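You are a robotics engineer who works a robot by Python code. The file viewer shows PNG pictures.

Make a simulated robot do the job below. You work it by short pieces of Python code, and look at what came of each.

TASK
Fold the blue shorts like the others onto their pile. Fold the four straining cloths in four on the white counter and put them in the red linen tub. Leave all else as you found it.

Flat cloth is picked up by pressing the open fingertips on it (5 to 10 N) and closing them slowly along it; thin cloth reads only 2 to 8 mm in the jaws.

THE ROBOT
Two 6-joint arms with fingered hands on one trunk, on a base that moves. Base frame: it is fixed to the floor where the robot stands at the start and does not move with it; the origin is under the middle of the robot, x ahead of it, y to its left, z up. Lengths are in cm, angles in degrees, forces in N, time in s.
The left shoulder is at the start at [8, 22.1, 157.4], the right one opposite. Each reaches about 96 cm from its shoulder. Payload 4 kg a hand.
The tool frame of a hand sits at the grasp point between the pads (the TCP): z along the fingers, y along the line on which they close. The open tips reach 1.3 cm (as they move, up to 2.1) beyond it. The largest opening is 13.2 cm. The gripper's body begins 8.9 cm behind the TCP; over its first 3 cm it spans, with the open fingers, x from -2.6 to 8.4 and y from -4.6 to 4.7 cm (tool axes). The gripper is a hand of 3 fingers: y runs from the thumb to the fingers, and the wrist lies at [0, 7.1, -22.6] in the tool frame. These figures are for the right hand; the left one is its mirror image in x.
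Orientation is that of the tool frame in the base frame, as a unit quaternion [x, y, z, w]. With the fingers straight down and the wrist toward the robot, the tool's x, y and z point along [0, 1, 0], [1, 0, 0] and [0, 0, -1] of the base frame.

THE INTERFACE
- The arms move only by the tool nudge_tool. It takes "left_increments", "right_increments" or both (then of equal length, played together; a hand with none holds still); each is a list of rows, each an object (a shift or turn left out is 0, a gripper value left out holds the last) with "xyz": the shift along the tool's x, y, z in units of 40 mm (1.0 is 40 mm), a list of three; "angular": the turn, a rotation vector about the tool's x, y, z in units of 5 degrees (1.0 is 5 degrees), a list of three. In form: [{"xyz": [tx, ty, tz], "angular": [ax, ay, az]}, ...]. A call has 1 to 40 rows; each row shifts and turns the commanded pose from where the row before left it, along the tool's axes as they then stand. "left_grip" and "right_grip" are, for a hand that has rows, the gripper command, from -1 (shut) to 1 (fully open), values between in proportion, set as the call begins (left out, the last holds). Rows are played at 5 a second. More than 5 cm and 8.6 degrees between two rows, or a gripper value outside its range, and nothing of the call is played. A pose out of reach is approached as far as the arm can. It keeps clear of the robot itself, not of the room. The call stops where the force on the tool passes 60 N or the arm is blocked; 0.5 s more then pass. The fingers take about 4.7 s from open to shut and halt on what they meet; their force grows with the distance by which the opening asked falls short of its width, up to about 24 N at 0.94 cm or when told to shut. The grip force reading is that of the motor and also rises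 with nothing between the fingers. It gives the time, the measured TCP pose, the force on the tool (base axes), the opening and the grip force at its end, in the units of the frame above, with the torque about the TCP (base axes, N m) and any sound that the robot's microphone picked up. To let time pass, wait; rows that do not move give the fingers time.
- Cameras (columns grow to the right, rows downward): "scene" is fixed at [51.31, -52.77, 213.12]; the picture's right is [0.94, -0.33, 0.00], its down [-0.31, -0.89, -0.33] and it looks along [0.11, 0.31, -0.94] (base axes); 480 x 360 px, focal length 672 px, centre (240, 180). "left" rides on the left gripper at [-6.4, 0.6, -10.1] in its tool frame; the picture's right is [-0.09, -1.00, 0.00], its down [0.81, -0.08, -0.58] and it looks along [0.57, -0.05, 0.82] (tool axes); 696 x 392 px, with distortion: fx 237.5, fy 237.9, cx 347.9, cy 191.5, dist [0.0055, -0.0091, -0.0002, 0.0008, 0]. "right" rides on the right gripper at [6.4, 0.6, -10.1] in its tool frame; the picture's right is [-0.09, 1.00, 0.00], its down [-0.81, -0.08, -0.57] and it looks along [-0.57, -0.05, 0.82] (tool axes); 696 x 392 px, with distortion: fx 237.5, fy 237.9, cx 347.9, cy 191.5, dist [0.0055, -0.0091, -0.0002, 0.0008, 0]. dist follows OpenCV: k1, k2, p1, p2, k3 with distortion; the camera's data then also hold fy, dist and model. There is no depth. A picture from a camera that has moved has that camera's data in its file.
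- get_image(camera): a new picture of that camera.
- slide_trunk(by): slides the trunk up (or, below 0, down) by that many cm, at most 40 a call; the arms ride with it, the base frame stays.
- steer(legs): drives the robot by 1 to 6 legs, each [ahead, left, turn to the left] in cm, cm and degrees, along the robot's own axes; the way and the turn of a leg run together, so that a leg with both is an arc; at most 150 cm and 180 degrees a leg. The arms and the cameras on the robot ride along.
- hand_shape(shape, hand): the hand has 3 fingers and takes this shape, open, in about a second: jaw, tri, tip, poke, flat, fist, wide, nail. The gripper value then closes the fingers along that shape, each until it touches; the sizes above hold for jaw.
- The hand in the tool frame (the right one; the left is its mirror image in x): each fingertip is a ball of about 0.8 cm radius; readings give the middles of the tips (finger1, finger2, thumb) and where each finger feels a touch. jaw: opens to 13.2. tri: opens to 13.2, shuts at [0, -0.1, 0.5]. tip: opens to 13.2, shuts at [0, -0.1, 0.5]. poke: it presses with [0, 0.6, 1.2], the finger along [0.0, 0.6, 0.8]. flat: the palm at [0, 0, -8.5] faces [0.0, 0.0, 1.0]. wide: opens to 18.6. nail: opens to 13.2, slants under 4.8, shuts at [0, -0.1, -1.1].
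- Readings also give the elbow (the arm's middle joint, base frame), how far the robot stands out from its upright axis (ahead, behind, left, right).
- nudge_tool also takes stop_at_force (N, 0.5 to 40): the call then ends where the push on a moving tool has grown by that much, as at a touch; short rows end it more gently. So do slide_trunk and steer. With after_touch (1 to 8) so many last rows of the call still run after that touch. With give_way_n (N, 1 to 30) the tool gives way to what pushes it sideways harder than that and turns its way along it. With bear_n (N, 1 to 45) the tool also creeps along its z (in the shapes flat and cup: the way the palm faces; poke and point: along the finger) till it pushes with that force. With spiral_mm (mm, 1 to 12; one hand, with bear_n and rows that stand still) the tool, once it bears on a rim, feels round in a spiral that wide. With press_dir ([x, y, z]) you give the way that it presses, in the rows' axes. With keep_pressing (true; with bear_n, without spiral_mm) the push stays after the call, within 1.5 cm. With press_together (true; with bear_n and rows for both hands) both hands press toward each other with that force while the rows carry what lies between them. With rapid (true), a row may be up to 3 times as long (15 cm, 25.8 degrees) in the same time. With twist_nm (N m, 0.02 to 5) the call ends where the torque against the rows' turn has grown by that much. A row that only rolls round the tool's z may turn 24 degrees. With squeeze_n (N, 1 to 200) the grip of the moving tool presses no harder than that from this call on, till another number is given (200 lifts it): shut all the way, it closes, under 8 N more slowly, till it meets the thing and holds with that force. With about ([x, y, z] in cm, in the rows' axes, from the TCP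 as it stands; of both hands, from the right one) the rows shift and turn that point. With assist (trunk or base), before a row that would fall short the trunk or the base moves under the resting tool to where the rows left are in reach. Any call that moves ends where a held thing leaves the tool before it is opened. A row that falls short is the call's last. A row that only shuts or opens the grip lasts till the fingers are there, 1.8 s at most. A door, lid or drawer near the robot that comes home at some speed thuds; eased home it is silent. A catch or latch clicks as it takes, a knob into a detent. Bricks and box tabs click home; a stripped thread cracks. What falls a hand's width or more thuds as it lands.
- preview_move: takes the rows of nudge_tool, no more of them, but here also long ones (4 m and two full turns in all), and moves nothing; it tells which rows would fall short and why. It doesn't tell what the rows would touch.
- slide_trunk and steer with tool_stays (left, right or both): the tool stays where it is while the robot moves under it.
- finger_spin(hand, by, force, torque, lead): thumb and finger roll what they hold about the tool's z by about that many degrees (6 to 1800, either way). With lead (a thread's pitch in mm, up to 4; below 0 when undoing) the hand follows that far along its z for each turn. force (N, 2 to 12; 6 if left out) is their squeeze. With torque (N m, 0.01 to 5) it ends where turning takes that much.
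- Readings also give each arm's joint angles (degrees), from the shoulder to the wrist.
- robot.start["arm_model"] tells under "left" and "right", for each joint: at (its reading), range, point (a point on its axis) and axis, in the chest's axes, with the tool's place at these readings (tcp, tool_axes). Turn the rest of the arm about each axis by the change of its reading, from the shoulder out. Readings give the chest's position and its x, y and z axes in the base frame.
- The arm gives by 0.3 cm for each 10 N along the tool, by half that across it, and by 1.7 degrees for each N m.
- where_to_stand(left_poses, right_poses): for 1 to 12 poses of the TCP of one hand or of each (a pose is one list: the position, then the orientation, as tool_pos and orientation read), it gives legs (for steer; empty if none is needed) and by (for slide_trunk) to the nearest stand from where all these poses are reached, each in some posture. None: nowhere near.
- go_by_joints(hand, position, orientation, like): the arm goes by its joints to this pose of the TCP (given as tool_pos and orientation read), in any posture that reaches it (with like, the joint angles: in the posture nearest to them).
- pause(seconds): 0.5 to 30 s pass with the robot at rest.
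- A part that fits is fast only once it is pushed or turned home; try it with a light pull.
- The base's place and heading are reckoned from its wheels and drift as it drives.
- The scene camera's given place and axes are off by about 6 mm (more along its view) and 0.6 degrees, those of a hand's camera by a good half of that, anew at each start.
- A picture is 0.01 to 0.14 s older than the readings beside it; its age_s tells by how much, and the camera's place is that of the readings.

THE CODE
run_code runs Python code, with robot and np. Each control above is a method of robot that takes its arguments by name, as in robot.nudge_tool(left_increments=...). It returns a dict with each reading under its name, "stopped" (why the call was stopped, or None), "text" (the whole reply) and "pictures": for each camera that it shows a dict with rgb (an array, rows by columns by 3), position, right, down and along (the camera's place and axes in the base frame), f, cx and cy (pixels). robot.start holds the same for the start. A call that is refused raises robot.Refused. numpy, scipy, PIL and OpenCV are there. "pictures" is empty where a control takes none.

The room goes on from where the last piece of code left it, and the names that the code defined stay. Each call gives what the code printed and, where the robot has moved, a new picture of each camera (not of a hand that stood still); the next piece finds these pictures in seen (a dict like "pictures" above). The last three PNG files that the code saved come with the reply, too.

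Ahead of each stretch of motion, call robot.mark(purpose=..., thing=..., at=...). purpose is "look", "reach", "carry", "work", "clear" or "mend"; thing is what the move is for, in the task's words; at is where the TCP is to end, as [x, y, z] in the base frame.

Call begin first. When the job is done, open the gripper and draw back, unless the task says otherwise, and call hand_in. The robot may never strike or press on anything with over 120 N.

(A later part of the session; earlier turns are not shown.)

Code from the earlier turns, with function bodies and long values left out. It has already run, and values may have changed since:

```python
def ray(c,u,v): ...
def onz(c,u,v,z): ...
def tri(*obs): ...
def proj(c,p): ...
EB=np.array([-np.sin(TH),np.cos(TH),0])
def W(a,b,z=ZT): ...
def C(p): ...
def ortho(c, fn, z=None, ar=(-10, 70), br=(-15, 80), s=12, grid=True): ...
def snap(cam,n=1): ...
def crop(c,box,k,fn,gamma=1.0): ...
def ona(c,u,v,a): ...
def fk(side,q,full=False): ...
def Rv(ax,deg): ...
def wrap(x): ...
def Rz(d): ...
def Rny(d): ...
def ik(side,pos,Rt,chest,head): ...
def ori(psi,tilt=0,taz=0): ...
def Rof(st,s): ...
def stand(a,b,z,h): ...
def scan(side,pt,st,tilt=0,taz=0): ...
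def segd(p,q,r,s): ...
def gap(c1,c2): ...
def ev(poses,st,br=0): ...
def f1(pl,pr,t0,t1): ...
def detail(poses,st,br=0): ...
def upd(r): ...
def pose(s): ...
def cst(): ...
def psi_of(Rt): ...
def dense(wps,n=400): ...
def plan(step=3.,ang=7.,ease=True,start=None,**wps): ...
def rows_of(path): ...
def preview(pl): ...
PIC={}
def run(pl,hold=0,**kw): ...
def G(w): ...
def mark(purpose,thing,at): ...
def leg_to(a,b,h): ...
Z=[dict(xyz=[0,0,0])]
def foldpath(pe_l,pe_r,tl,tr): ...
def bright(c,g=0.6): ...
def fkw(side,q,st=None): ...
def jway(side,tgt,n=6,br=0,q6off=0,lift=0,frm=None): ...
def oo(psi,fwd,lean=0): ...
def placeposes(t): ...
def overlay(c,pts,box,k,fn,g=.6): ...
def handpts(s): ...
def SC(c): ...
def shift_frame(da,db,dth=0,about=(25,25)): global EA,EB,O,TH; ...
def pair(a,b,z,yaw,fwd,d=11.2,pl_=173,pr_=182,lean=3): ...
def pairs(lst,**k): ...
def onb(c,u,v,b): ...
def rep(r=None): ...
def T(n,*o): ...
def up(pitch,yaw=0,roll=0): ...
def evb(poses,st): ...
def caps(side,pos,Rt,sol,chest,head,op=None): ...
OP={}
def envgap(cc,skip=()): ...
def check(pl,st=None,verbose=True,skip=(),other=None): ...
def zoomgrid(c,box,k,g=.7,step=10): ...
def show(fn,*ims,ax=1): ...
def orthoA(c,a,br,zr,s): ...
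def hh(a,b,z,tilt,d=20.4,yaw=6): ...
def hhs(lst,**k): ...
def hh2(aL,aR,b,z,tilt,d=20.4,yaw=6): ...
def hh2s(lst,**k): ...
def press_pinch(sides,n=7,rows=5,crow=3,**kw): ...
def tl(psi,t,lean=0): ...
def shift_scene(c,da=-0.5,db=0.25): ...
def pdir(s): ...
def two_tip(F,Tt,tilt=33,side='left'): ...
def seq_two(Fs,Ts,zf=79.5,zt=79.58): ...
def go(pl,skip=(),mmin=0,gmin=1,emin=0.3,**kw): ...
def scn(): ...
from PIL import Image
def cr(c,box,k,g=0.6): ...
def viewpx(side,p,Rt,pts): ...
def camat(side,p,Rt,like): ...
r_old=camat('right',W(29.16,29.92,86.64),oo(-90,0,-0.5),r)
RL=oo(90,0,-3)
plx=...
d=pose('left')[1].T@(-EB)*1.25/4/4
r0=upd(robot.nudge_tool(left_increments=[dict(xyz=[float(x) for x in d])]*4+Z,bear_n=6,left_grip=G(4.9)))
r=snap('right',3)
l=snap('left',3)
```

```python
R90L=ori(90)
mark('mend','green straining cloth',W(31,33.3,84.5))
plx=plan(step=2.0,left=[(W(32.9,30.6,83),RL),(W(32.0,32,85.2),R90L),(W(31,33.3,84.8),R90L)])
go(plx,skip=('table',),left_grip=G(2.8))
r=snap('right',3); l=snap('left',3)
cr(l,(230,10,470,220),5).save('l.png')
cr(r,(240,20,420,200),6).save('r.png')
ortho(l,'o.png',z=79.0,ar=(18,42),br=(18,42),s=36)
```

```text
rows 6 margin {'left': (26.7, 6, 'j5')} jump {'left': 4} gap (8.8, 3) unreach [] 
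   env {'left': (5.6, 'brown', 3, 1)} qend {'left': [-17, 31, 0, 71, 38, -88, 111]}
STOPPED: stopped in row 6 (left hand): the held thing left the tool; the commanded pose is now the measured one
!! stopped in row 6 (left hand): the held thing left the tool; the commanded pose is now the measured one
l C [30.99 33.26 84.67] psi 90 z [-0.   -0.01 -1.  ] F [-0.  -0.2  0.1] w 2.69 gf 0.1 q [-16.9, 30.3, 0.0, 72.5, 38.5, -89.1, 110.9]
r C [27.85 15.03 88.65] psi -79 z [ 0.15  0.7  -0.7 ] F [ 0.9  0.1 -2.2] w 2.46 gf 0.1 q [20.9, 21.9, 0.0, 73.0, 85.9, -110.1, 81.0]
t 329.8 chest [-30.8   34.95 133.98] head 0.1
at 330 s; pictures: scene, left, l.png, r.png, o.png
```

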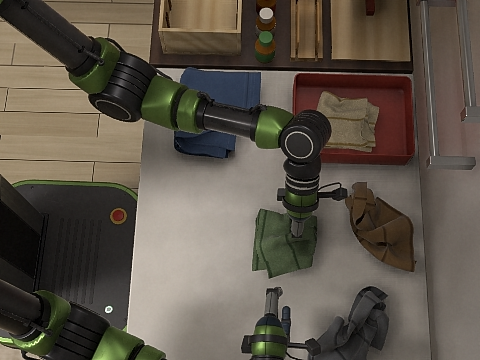

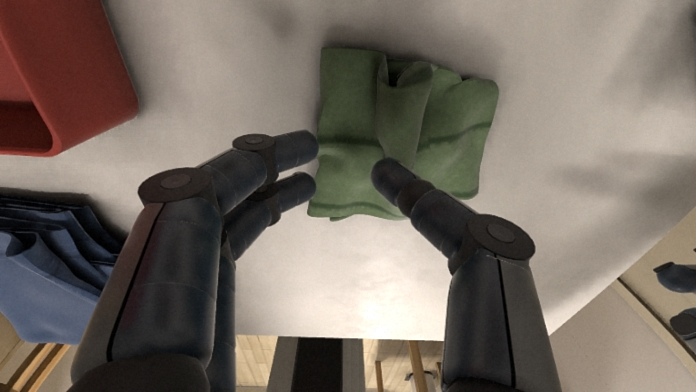

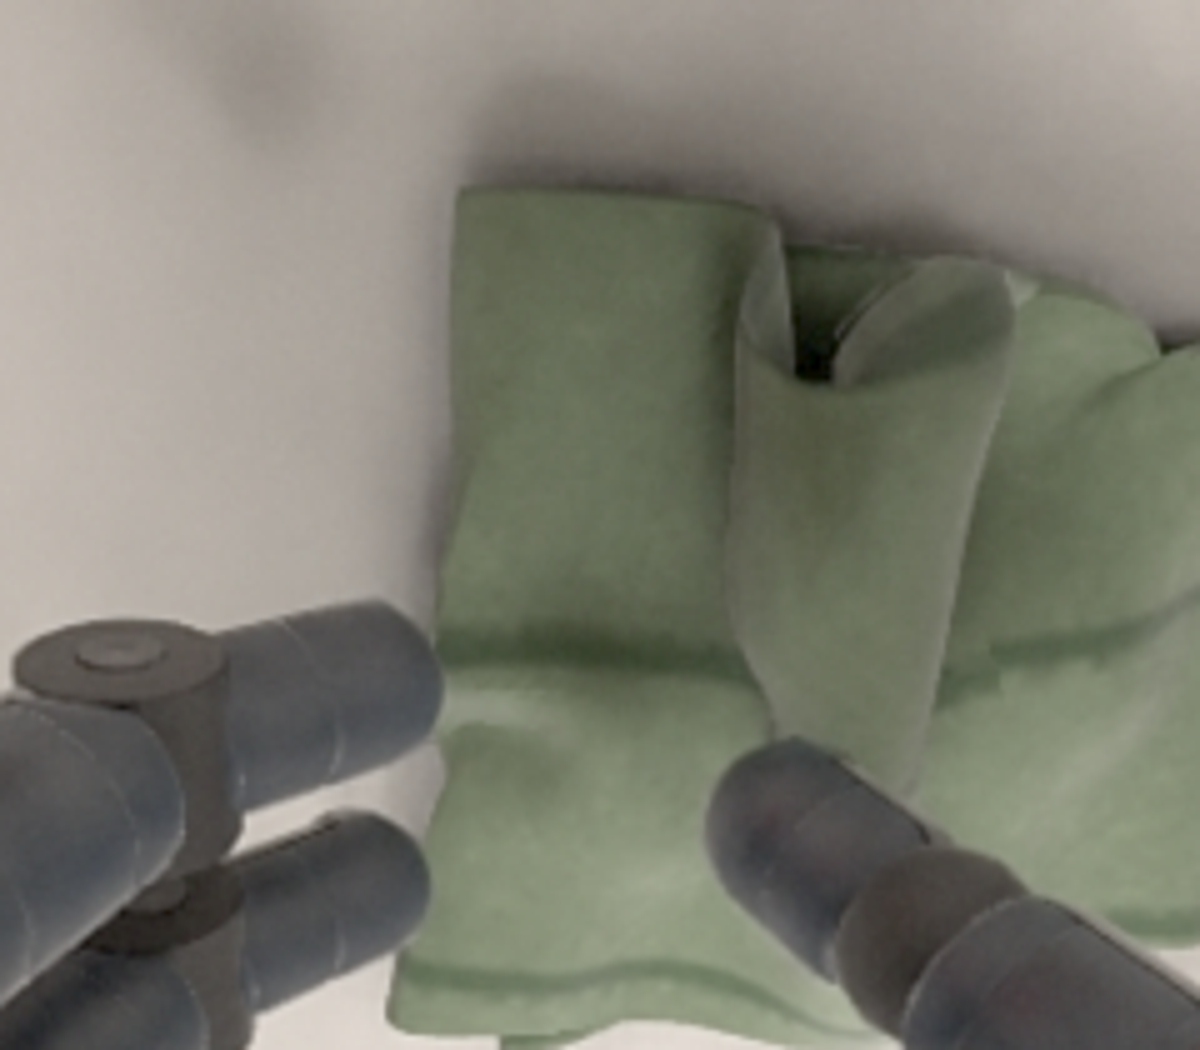

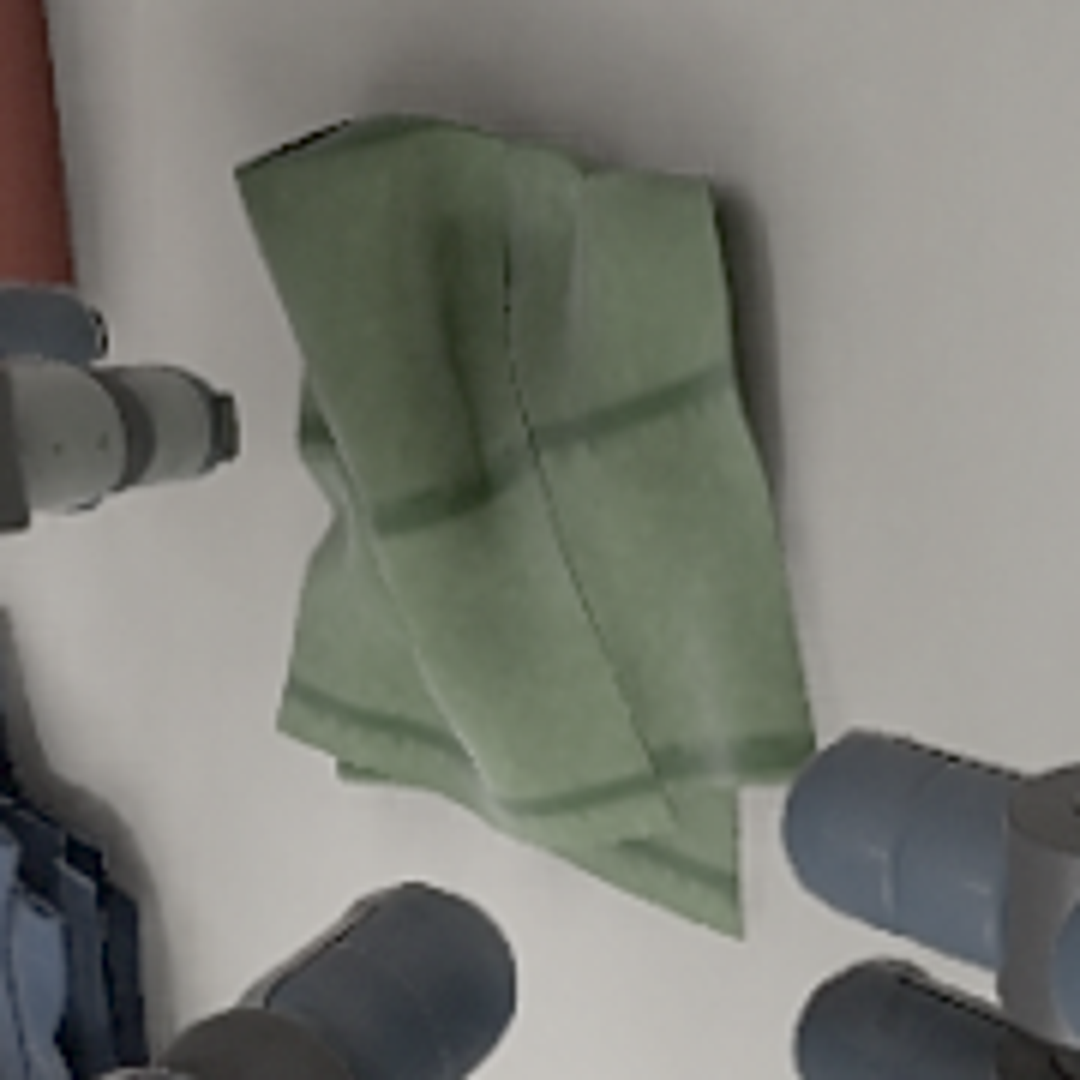

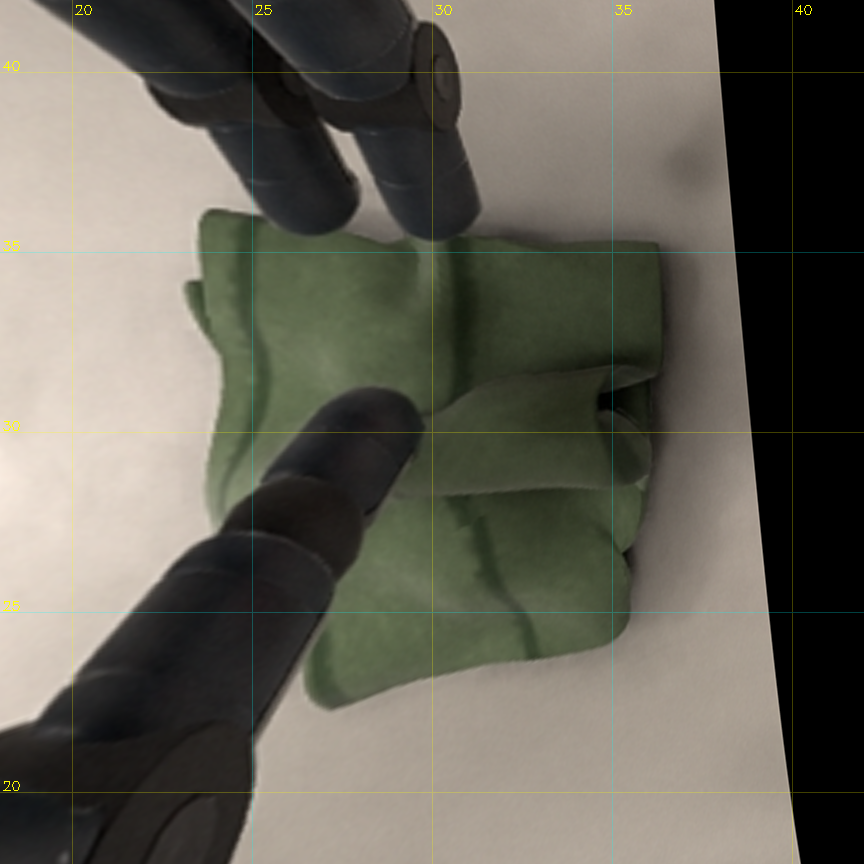

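```python
ga=30.3
mark('mend','green straining cloth',W(ga,34.5,79.6))
plx=plan(step=2.0,left=[(W(ga+.2,34.4,82.8),R90L),(W(ga,34.5,80.2),R90L)])
go(plx,skip=('table',),left_grip=G(2.3))
press_pinch(['left'],n=6,rows=4,crow=2,squeeze_n=10)
OP['left']=0.3
plx=plan(step=1.8,left=[(W(ga,33.8,83),R90L),(W(ga,31.5,86.5),R90L)])
go(plx,skip=('table',))
r=snap('right',3); l=snap('left',3)
cr(r,(180,0,440,220),5).save('r.png')
```

```text
rows 4 margin {'left': (26.9, 1, 'j5')} jump {'left': 2} gap (10.2, 0) unreach [] 
   env {'left': (6.5, 'brown', 3, 4)} qend {'left': [-16, 29, 0, 67, 39, -84, 106]}
l C [30.32 34.54 80.23] psi 90 z [ 0.  0. -1.] F [-0.2  0.   0.1] w 2.22 gf 0.0 q [-16.1, 27.9, 0.0, 69.0, 38.2, -85.0, 106.6]
r C [27.85 15.03 88.65] psi -79 z [ 0.15  0.7  -0.7 ] F [ 0.8  0.3 -1.8] w 2.46 gf 0.0 q [20.9, 21.9, 0.0, 73.0, 85.9, -110.1, 81.0]
t 331.1 chest [-30.81  34.96 133.98] head 0.1
l C [30.31 34.43 79.55] psi 90 z [ 0. -0. -1.] F [-1.5 -0.2  4.8] w 2.26 gf 0.1 q [-16.1, 28.0, 0.0, 67.7, 38.4, -83.8, 105.6]
r C [27.8  15.03 88.68] psi -79 z [ 0.15  0.7  -0.7 ] F [ 0.6  0.  -2. ] w 2.46 gf 0.0 q [20.9, 21.9, 0.0, 73.0, 85.9, -110.1, 81.0]
t 332.2 chest [-30.9   34.95 134.  ] head 0.1
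l C [30.38 34.55 79.59] psi 90 z [ 0.01  0.   -1.  ] F [-0.4  0.9  4.1] w 0.0 gf 10.3 q [-16.0, 28.0, 0.0, 67.8, 38.3, -84.0, 105.7]
r C [27.85 15.04 88.67] psi -79 z [ 0.15  0.7  -0.7 ] F [ 0.7  0.4 -2. ] w 2.46 gf 0.0 q [20.9, 22.0, 0.0, 73.0, 85.9, -110.1, 81.0]
t 334.2 chest [-30.85  34.97 133.98] head 0.1
{'left': [[-1.19, 0.59, 0.57], [1.25, 0.6, 0.73], [0.03, -0.99, 0.37]]}
rows 6 margin {'left': (25.7, 6, 'j5')} jump {'left': 2} gap (8.8, 6) unreach [] 
   env {'left': (6.7, 'brown', 3, 1)} qend {'left': [-19, 31, 0, 73, 38, -89, 114]}
l C [30.25 31.48 86.27] psi 90 z [-0.  0. -1.] F [-0.4  0.  -0.2] w 0.0 gf 10.2 q [-19.1, 30.5, 0.0, 74.9, 37.3, -90.0, 114.7]
r C [27.85 15.03 88.65] psi -79 z [ 0.15  0.7  -0.7 ] F [ 0.9 -0.  -2.2] w 2.46 gf 0.1 q [20.9, 21.9, 0.0, 73.0, 85.9, -110.1, 81.0]
t 336.0 chest [-30.8   34.94 133.98] head 0.1
at 336 s; pictures: scene, left, r.png
```

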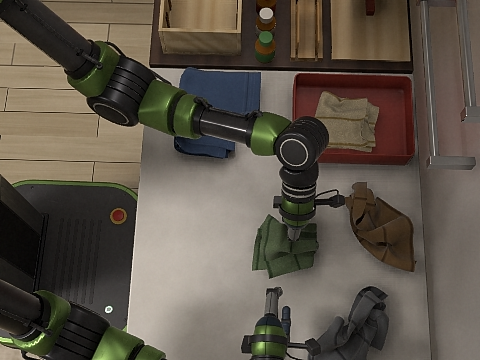

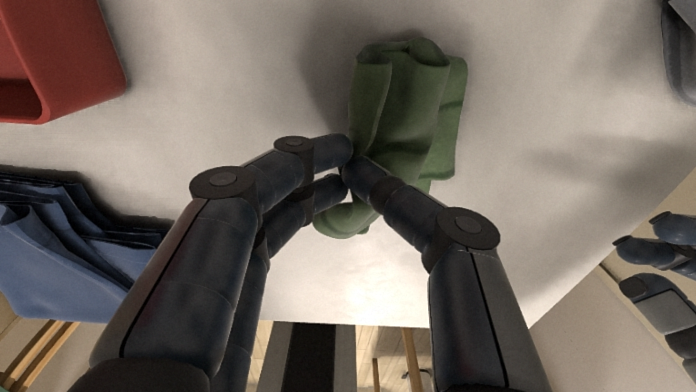

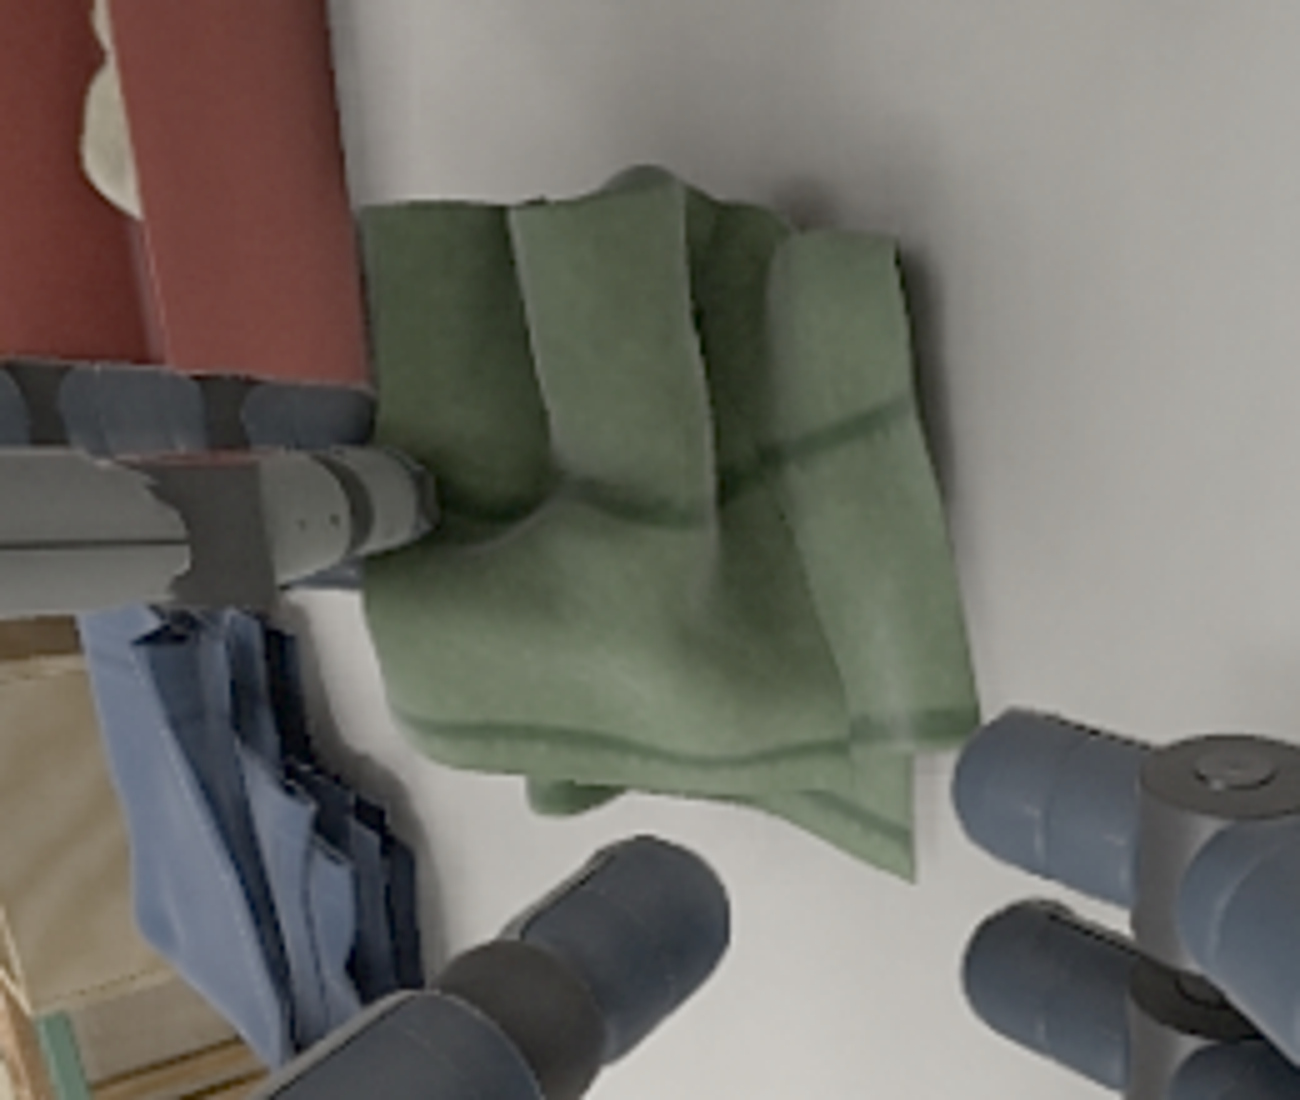

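```python
mark('mend','green straining cloth',W(ga,27.5,93))
plx=plan(step=1.8,left=[(W(ga,29,89.5),R90L),(W(ga,27.8,93),R90L)])
go(plx,skip=('table',),hold=2)
r=snap('right',3); l=snap('left',3)
cr(r,(100,0,440,240),4).save('r.png')
cr(l,(240,20,480,270),4).save('l.png')
```

```text
rows 6 margin {'left': (21.4, 6, 'j5')} jump {'left': 2} gap (6.7, 5) unreach [] 
   env {'left': (9.9, 'brown', 7, 1)} qend {'left': [-23, 36, 0, 77, 37, -94, 121]}
l C [30.34 27.81 93.01] psi 90 z [ 0.   -0.01 -1.  ] F [-0.2 -0.2 -0.7] w 0.0 gf 10.1 q [-22.4, 34.9, 0.0, 78.8, 36.7, -94.2, 121.9]
r C [27.85 15.02 88.65] psi -79 z [ 0.15  0.7  -0.7 ] F [ 0.8  0.3 -2.2] w 2.46 gf 0.0 q [20.9, 21.9, 0.0, 73.1, 85.9, -110.1, 81.0]
t 337.9 chest [-30.8   34.93 133.98] head 0.1
at 339 s; pictures: scene, left, r.png, l.png
```

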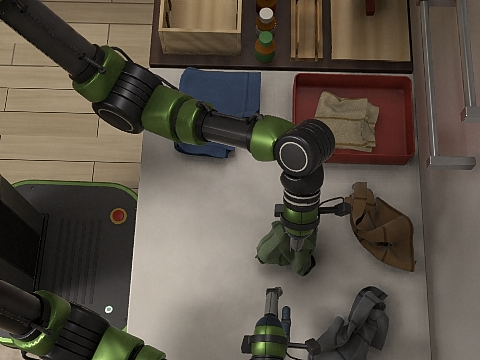

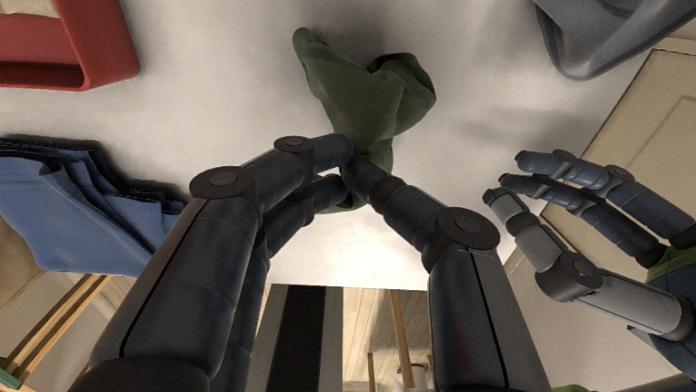

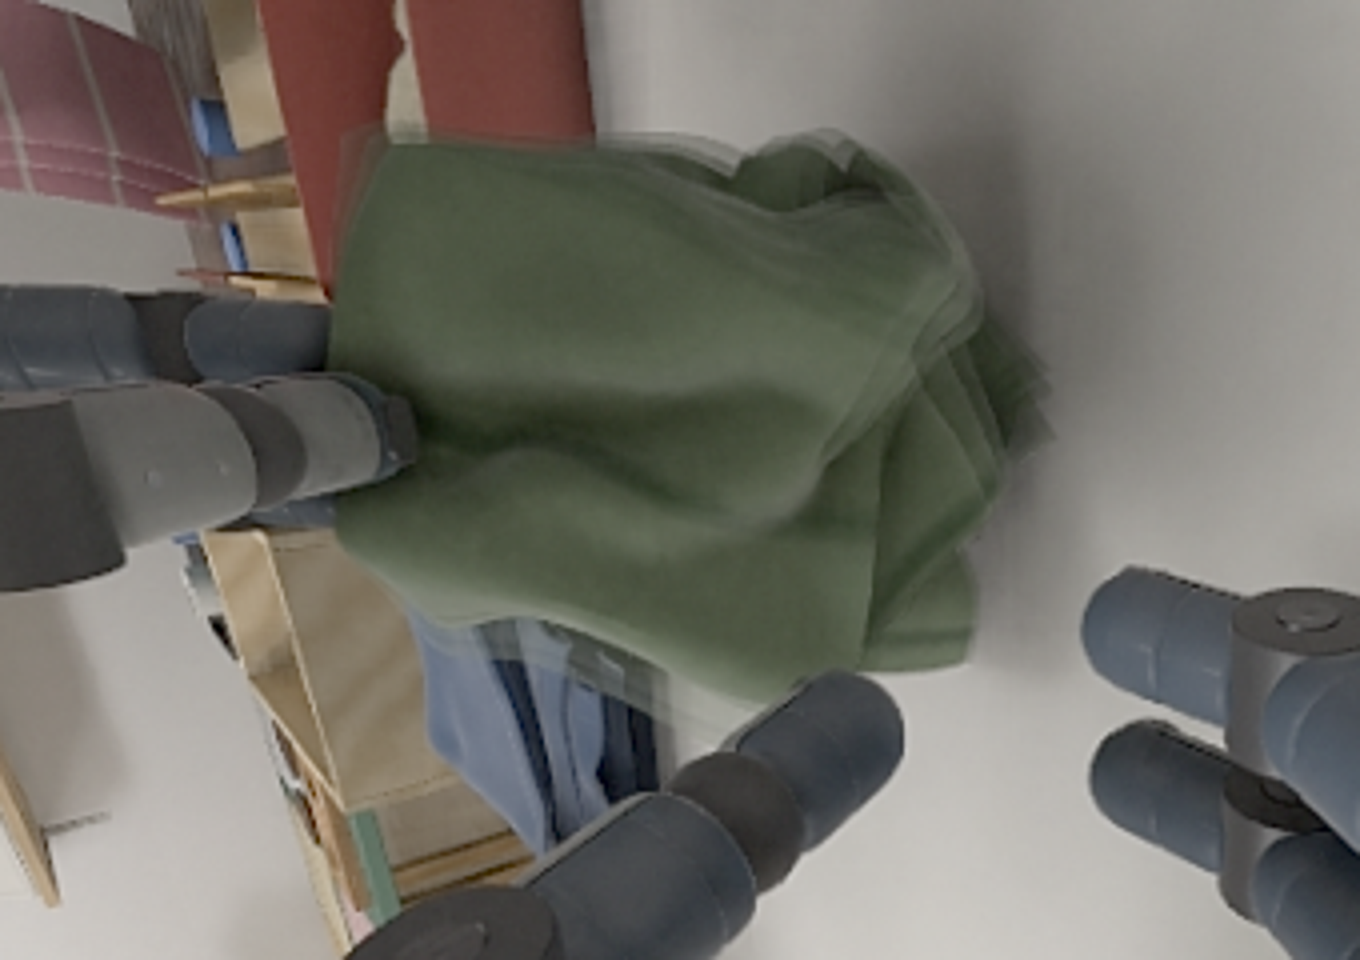

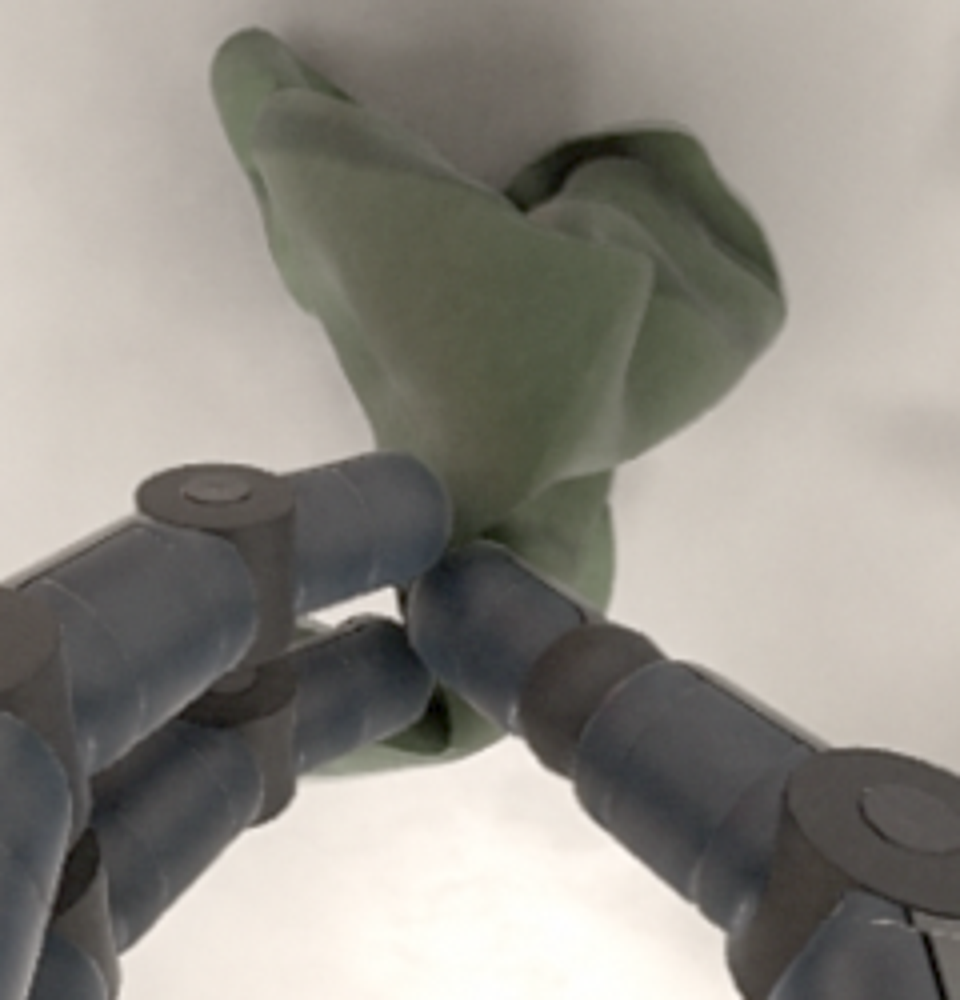

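```python
r=snap('right',3); l=snap('left',3); c=scn()
cr(r,(100,0,440,240),4).save('r.png')
cr(l,(240,20,480,270),4).save('l.png')
cr(c,(235,200,335,290),10).save('s.png')
```

```text
at 339 s; pictures: r.png, l.png, s.png
```

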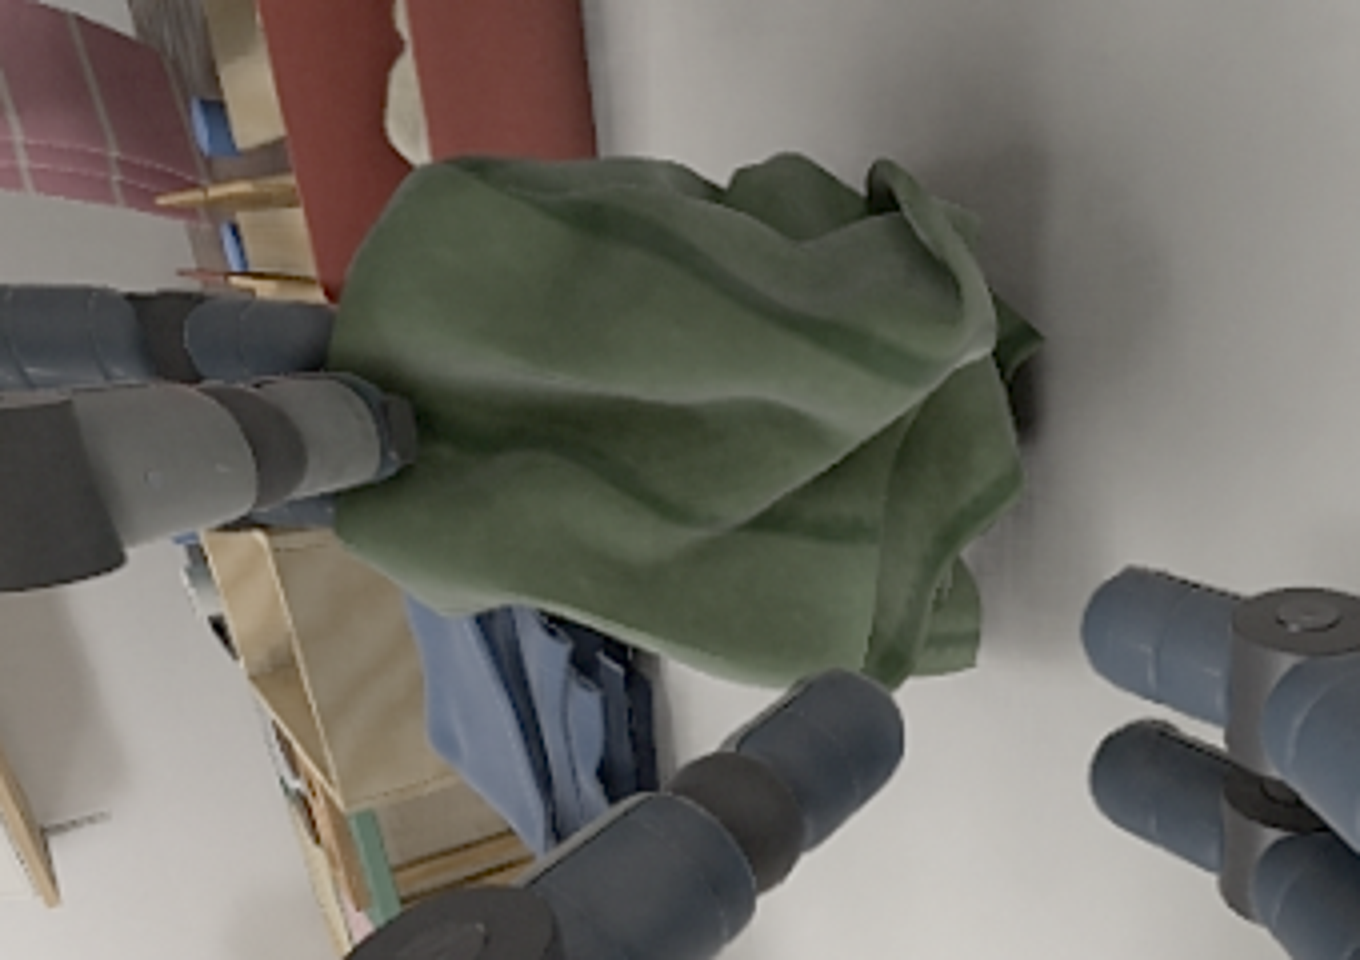

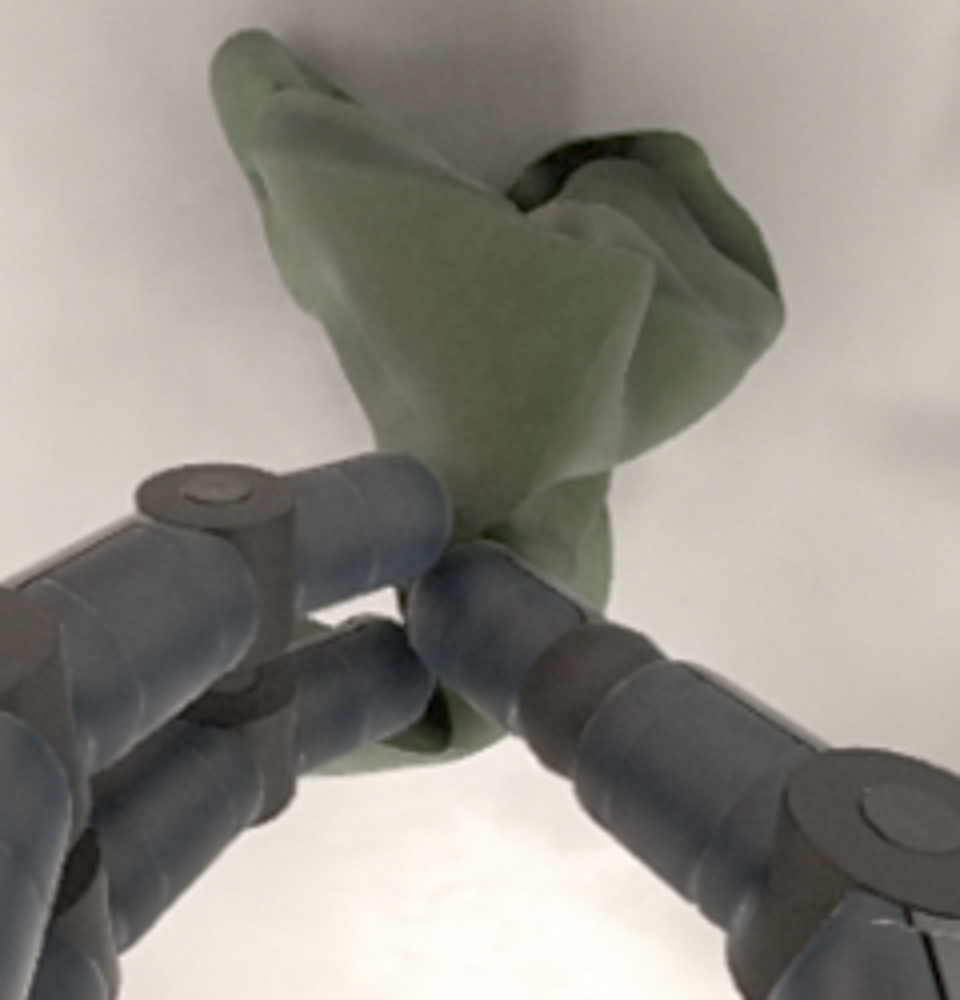

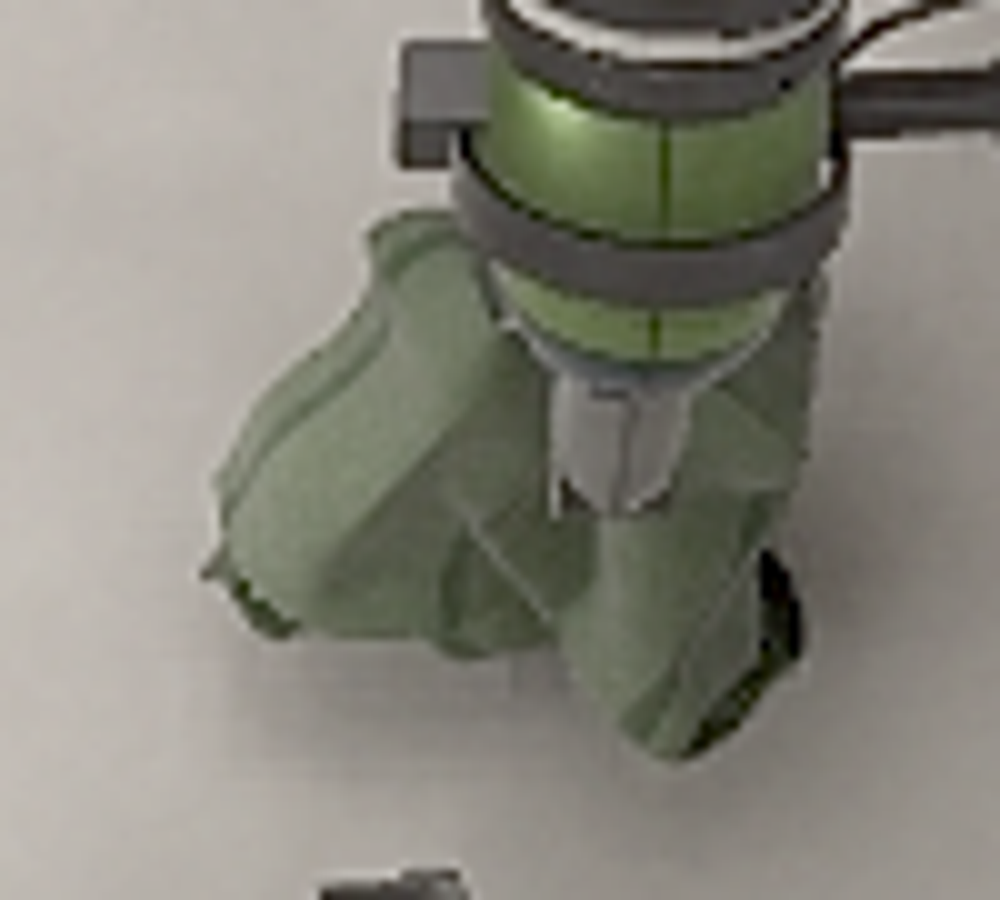

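```python
for fw,le in [(0,0),(15,0),(25,0),(20,-15)]:
    plx=plan(left=[(W(31.5,28,99),oo(90,fw/2,le/2)),(W(33,28,105.5),oo(90,fw,le))],right=[(W(27,11,90),oo(-90,12,50)),(W(26,7,91),oo(-90,12,56))])
    print(fw,le);check(plx,skip=('table',))
print(viewpx('right',W(26,7,91),oo(-90,12,56),[W(33,28,105),W(33,28,82),W(26,28,85),W(40,28,85)]))
print(viewpx('right',W(24,6,91),oo(-110,25,56),[W(33,28,105),W(33,28,82),W(26,28,85),W(40,28,85)]))
print(viewpx('right',W(26,7,91),oo(-90,30,50),[W(33,28,105),W(33,28,82),W(26,28,85),W(40,28,85)]))
print(viewpx('right',*pose('right'),[W(33,28,105),W(33,28,82),W(26,28,85),W(40,28,85)]))
```

```text
0 0
rows 6 margin {'left': (11.0, 6, 'j5'), 'right': (-7.3, 6, 'j5')} jump {'left': 3, 'right': 3} gap (6.8, 0) unreach [] 
   env {'left': (13.1, 'rail1', 3, 3), 'right': (5.1, 'grey2', 5, 1)} qend {'left': [-22, 48, 0, 77, 38, -104, 128], 'right': [31, 30, 0, 57, 95, -122, 78]}
15 0
rows 6 margin {'left': (16.2, 6, 'j5'), 'right': (-7.3, 6, 'j5')} jump {'left': 3, 'right': 3} gap (6.8, 0) unreach [] 
   env {'left': (13.1, 'grey', 9, 1), 'right': (5.1, 'grey2', 5, 1)} qend {'left': [-24, 40, 0, 91, 31, -99, 122], 'right': [31, 30, 0, 57, 95, -122, 78]}
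25 0
rows 6 margin {'left': (20.9, 3, 'j5'), 'right': (-7.3, 6, 'j5')} jump {'left': 5, 'right': 3} gap (6.8, 0) unreach [] 
   env {'left': (13.1, 'grey', 9, 1), 'right': (5.1, 'grey2', 5, 1)} qend {'left': [-25, 34, 0, 99, 27, -93, 117], 'right': [31, 30, 0, 57, 95, -122, 78]}
20 -15
rows 6 margin {'left': (21.6, 1, 'j5'), 'right': (-7.3, 6, 'j5')} jump {'left': 5, 'right': 3} gap (6.8, 0) unreach [] 
   env {'left': (13.2, 'grey', 9, 1), 'right': (5.1, 'grey2', 5, 1)} qend {'left': [-19, 33, 0, 97, 46, -91, 116], 'right': [31, 30, 0, 57, 95, -122, 78]}
[(12, 2), (316, 42), (294, 104), (291, -43)]
[(68, 55), (316, 57), (302, 116), (285, -12)]
[(-9, -70), (308, 74), (274, 123), (303, 0)]
[(-360, 20), (301, 66), (277, 145), (263, -46)]
at 339 s; pictures: none, as the robot has not moved
```

```python
mark('mend','green straining cloth',W(31,29,104.5))
plx=plan(left=[(W(30.6,28.5,99),oo(90,5,0)),(W(31,29,104.5),oo(90,10,0))])
go(plx,skip=('table',),hold=3)
import time
def settle():
    t0=robot.get_image(camera='scene')
    for i in range(6): robot.get_image(camera='scene')
settle()
r=snap('right',3); l=snap('left',3); c=scn()
cr(r,(60,0,420,240),4).save('r.png')
cr(l,(220,20,480,290),4).save('l.png')
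cr(c,(230,185,340,285),10).save('s.png')
```

```text
rows 6 margin {'left': (12.8, 6, 'j5')} jump {'left': 3} gap (6.8, 0) unreach [] 
   env {'left': (13.3, 'grey', 9, 1)} qend {'left': [-23, 39, 0, 92, 34, -102, 125]}
l C [ 31.04  28.95 104.48] psi 90 z [ 0.17  0.   -0.99] F [-0.8  0.7 -0.5] w 0.0 gf 9.6 q [-22.6, 38.4, 0.0, 93.5, 33.8, -103.3, 125.6]
r C [27.86 15.02 88.65] psi -79 z [ 0.15  0.7  -0.7 ] F [ 0.8 -0.  -2.3] w 2.46 gf 0.1 q [20.9, 21.9, 0.0, 73.0, 85.9, -110.1, 81.0]
t 340.9 chest [-30.79  34.93 133.98] head 0.1
at 341 s; pictures: scene, left, r.png, l.png, s.png
```

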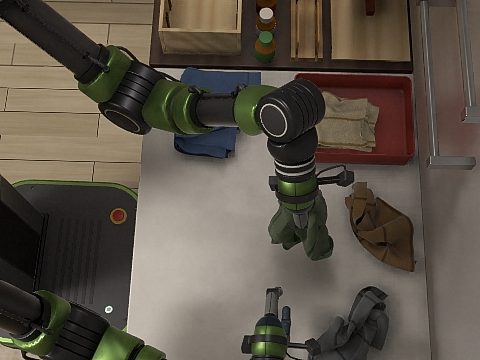

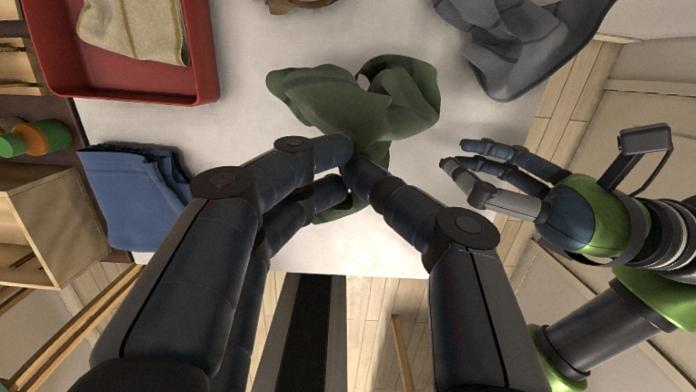

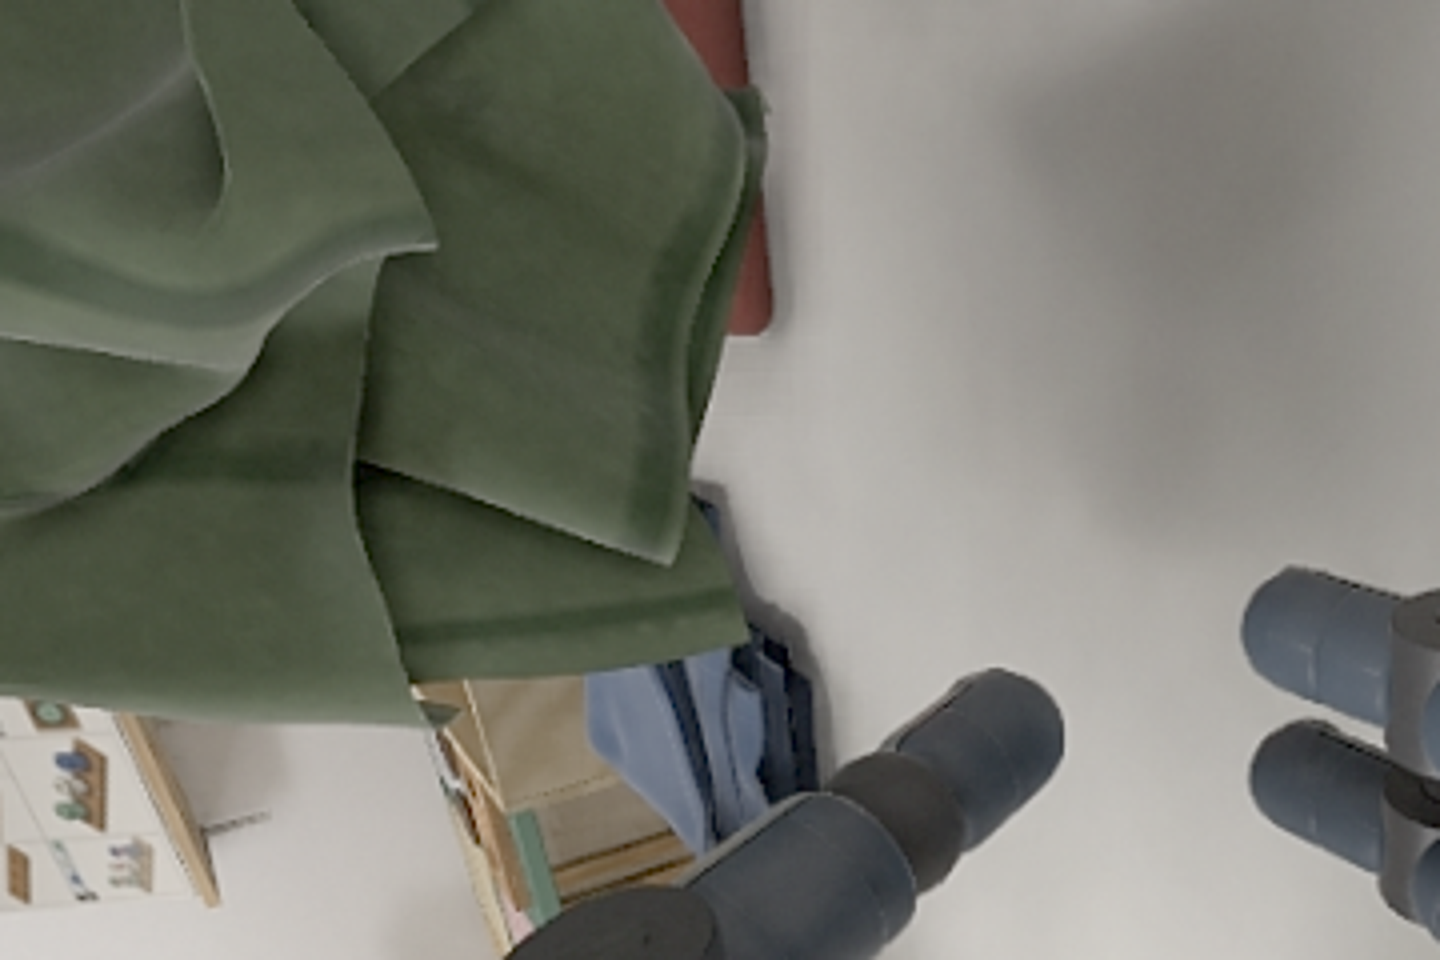

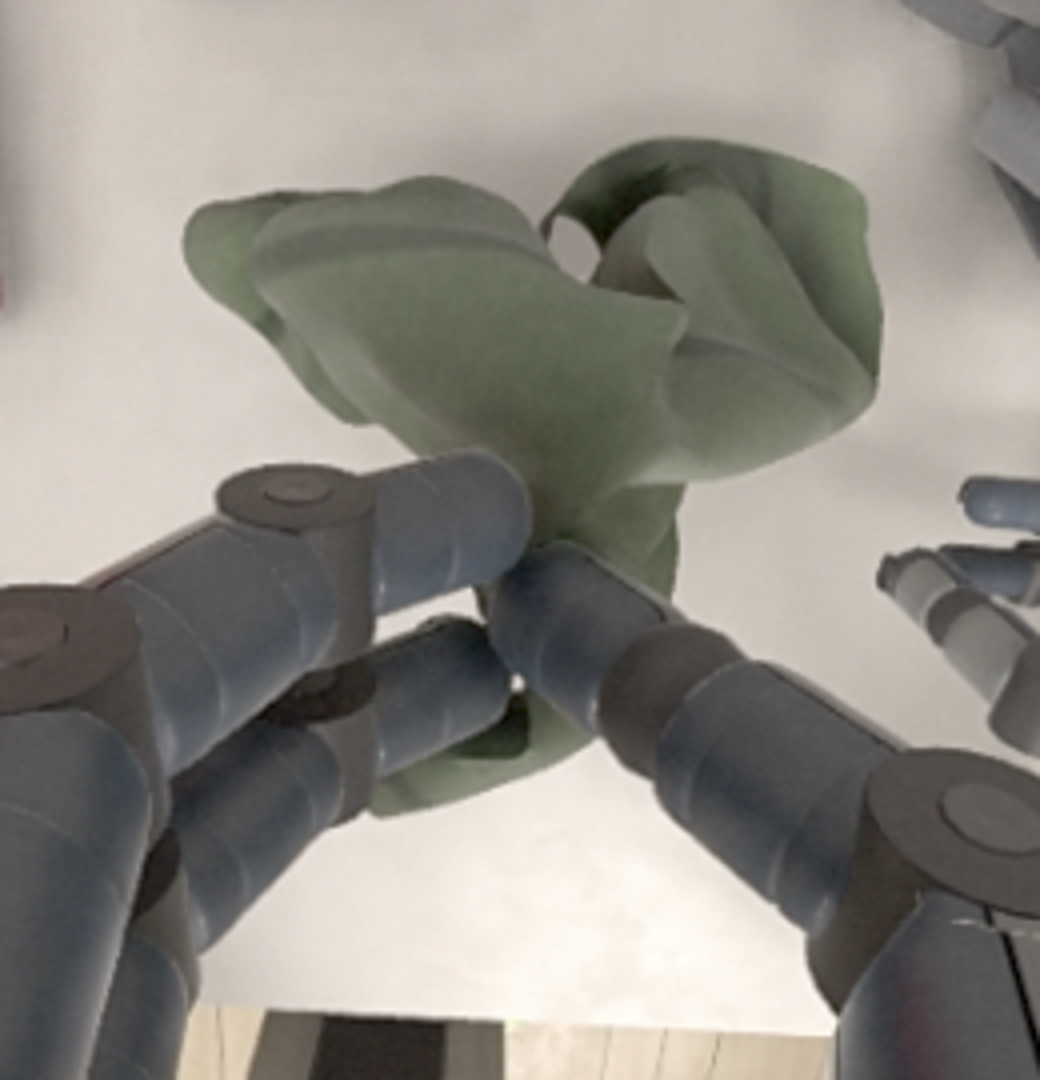

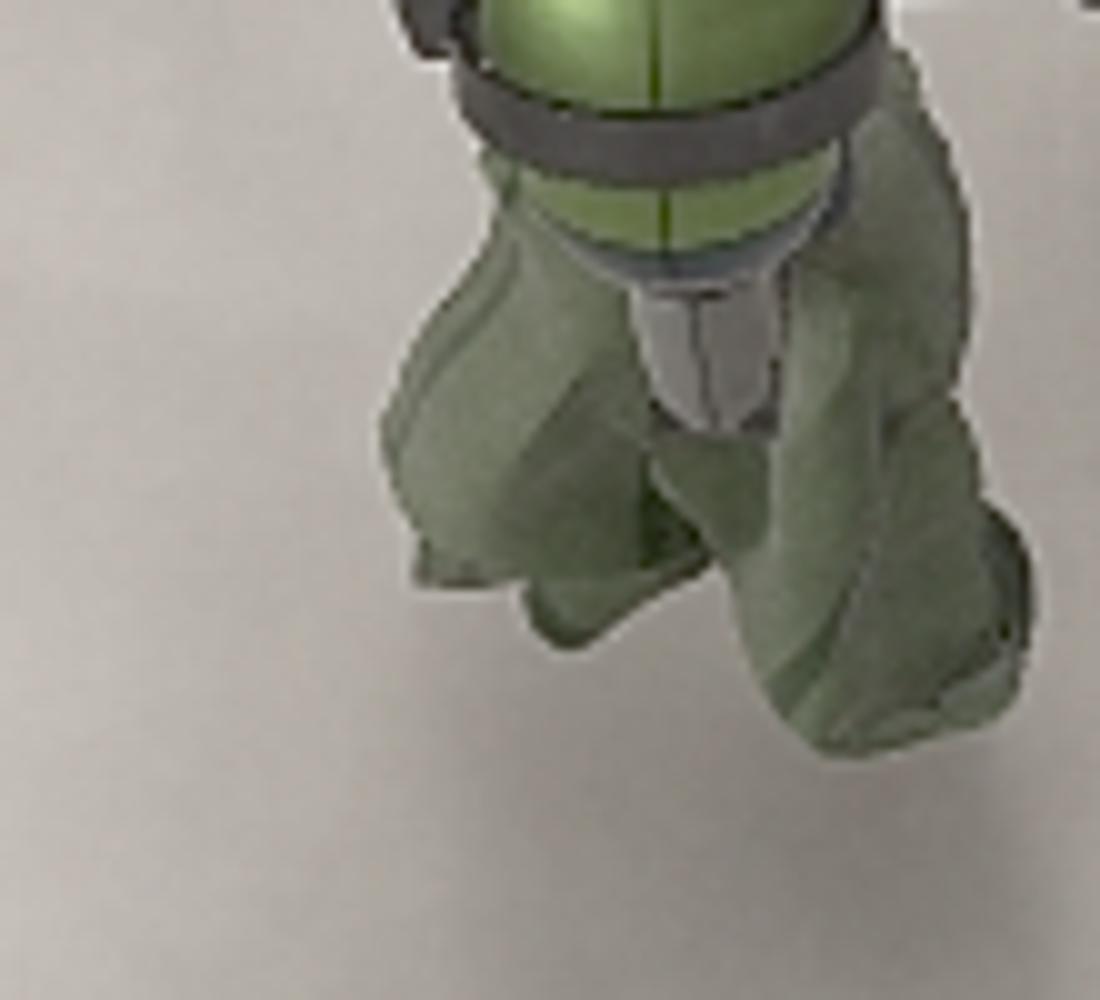

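```python
cands={'A':(227.5,141.2),'B':(247.5,160),'C':(170,181),'D':(168.7,61.3),'E':(251,25)}
sc={'s1':(287,249.7),'s2':(271.5,243.3),'s3':(282.3,244),'s4':(314,260.5),'s5':(333,247)}
for k,v in cands.items():
    for k2,v2 in sc.items():
        T(k+k2,(r,*v),(c,*v2))
Image.fromarray(r['rgb']).resize((1392,784),Image.LANCZOS).save('r.png')
```

```text
As1 [28.61 24.49 90.88] [0.37, 0.37]
As2 [26.9  26.26 90.  ] [0.83, 0.83]
As3 [28.01 25.77 90.38] [0.11, 0.11]
As4 [31.49 21.48 92.49] [2.39, 2.39]
As5 [33.06 23.23 92.62] [4.43, 4.43]
Bs1 [27.94 24.31 90.06] [1.17, 1.17]
Bs2 [26.09 26.23 88.92] [0.07, 0.07]
Bs3 [27.27 25.61 89.46] [0.98, 0.98]
Bs4 [31.05 21.06 92.1 ] [3.02, 3.02]
Bs5 [32.64 22.53 92.43] [5.11, 5.11]
Cs1 [27.8  23.27 94.88] [0.96, 0.96]
Cs2 [26.02 24.93 94.47] [0.12, 0.12]
Cs3 [27.15 24.43 94.7 ] [0.76, 0.76]
Cs4 [30.82 20.45 95.67] [2.8, 2.8]
Cs5 [32.32 21.98 96.1 ] [4.82, 4.82]
Ds1 [30.85 24.16 93.  ] [2.03, 2.03]
Ds2 [29.44 25.37 92.74] [3.45, 3.45]
Ds3 [30.43 25.28 92.76] [2.46, 2.46]
Ds4 [33.26 22.04 93.63] [0.39, 0.39]
Ds5 [35.01 24.56 93.38] [2.15, 2.15]
Es1 [32.17 24.95 88.07] [3.04, 3.04]
Es2 [30.75 25.95 87.76] [4.58, 4.58]
Es3 [31.81 26.09 87.55] [3.55, 3.55]
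Es4 [34.56 23.07 88.91] [0.41, 0.41]
Es5 [36.7  26.19 87.48] [1.29, 1.29]
at 341 s; pictures: r.png
```

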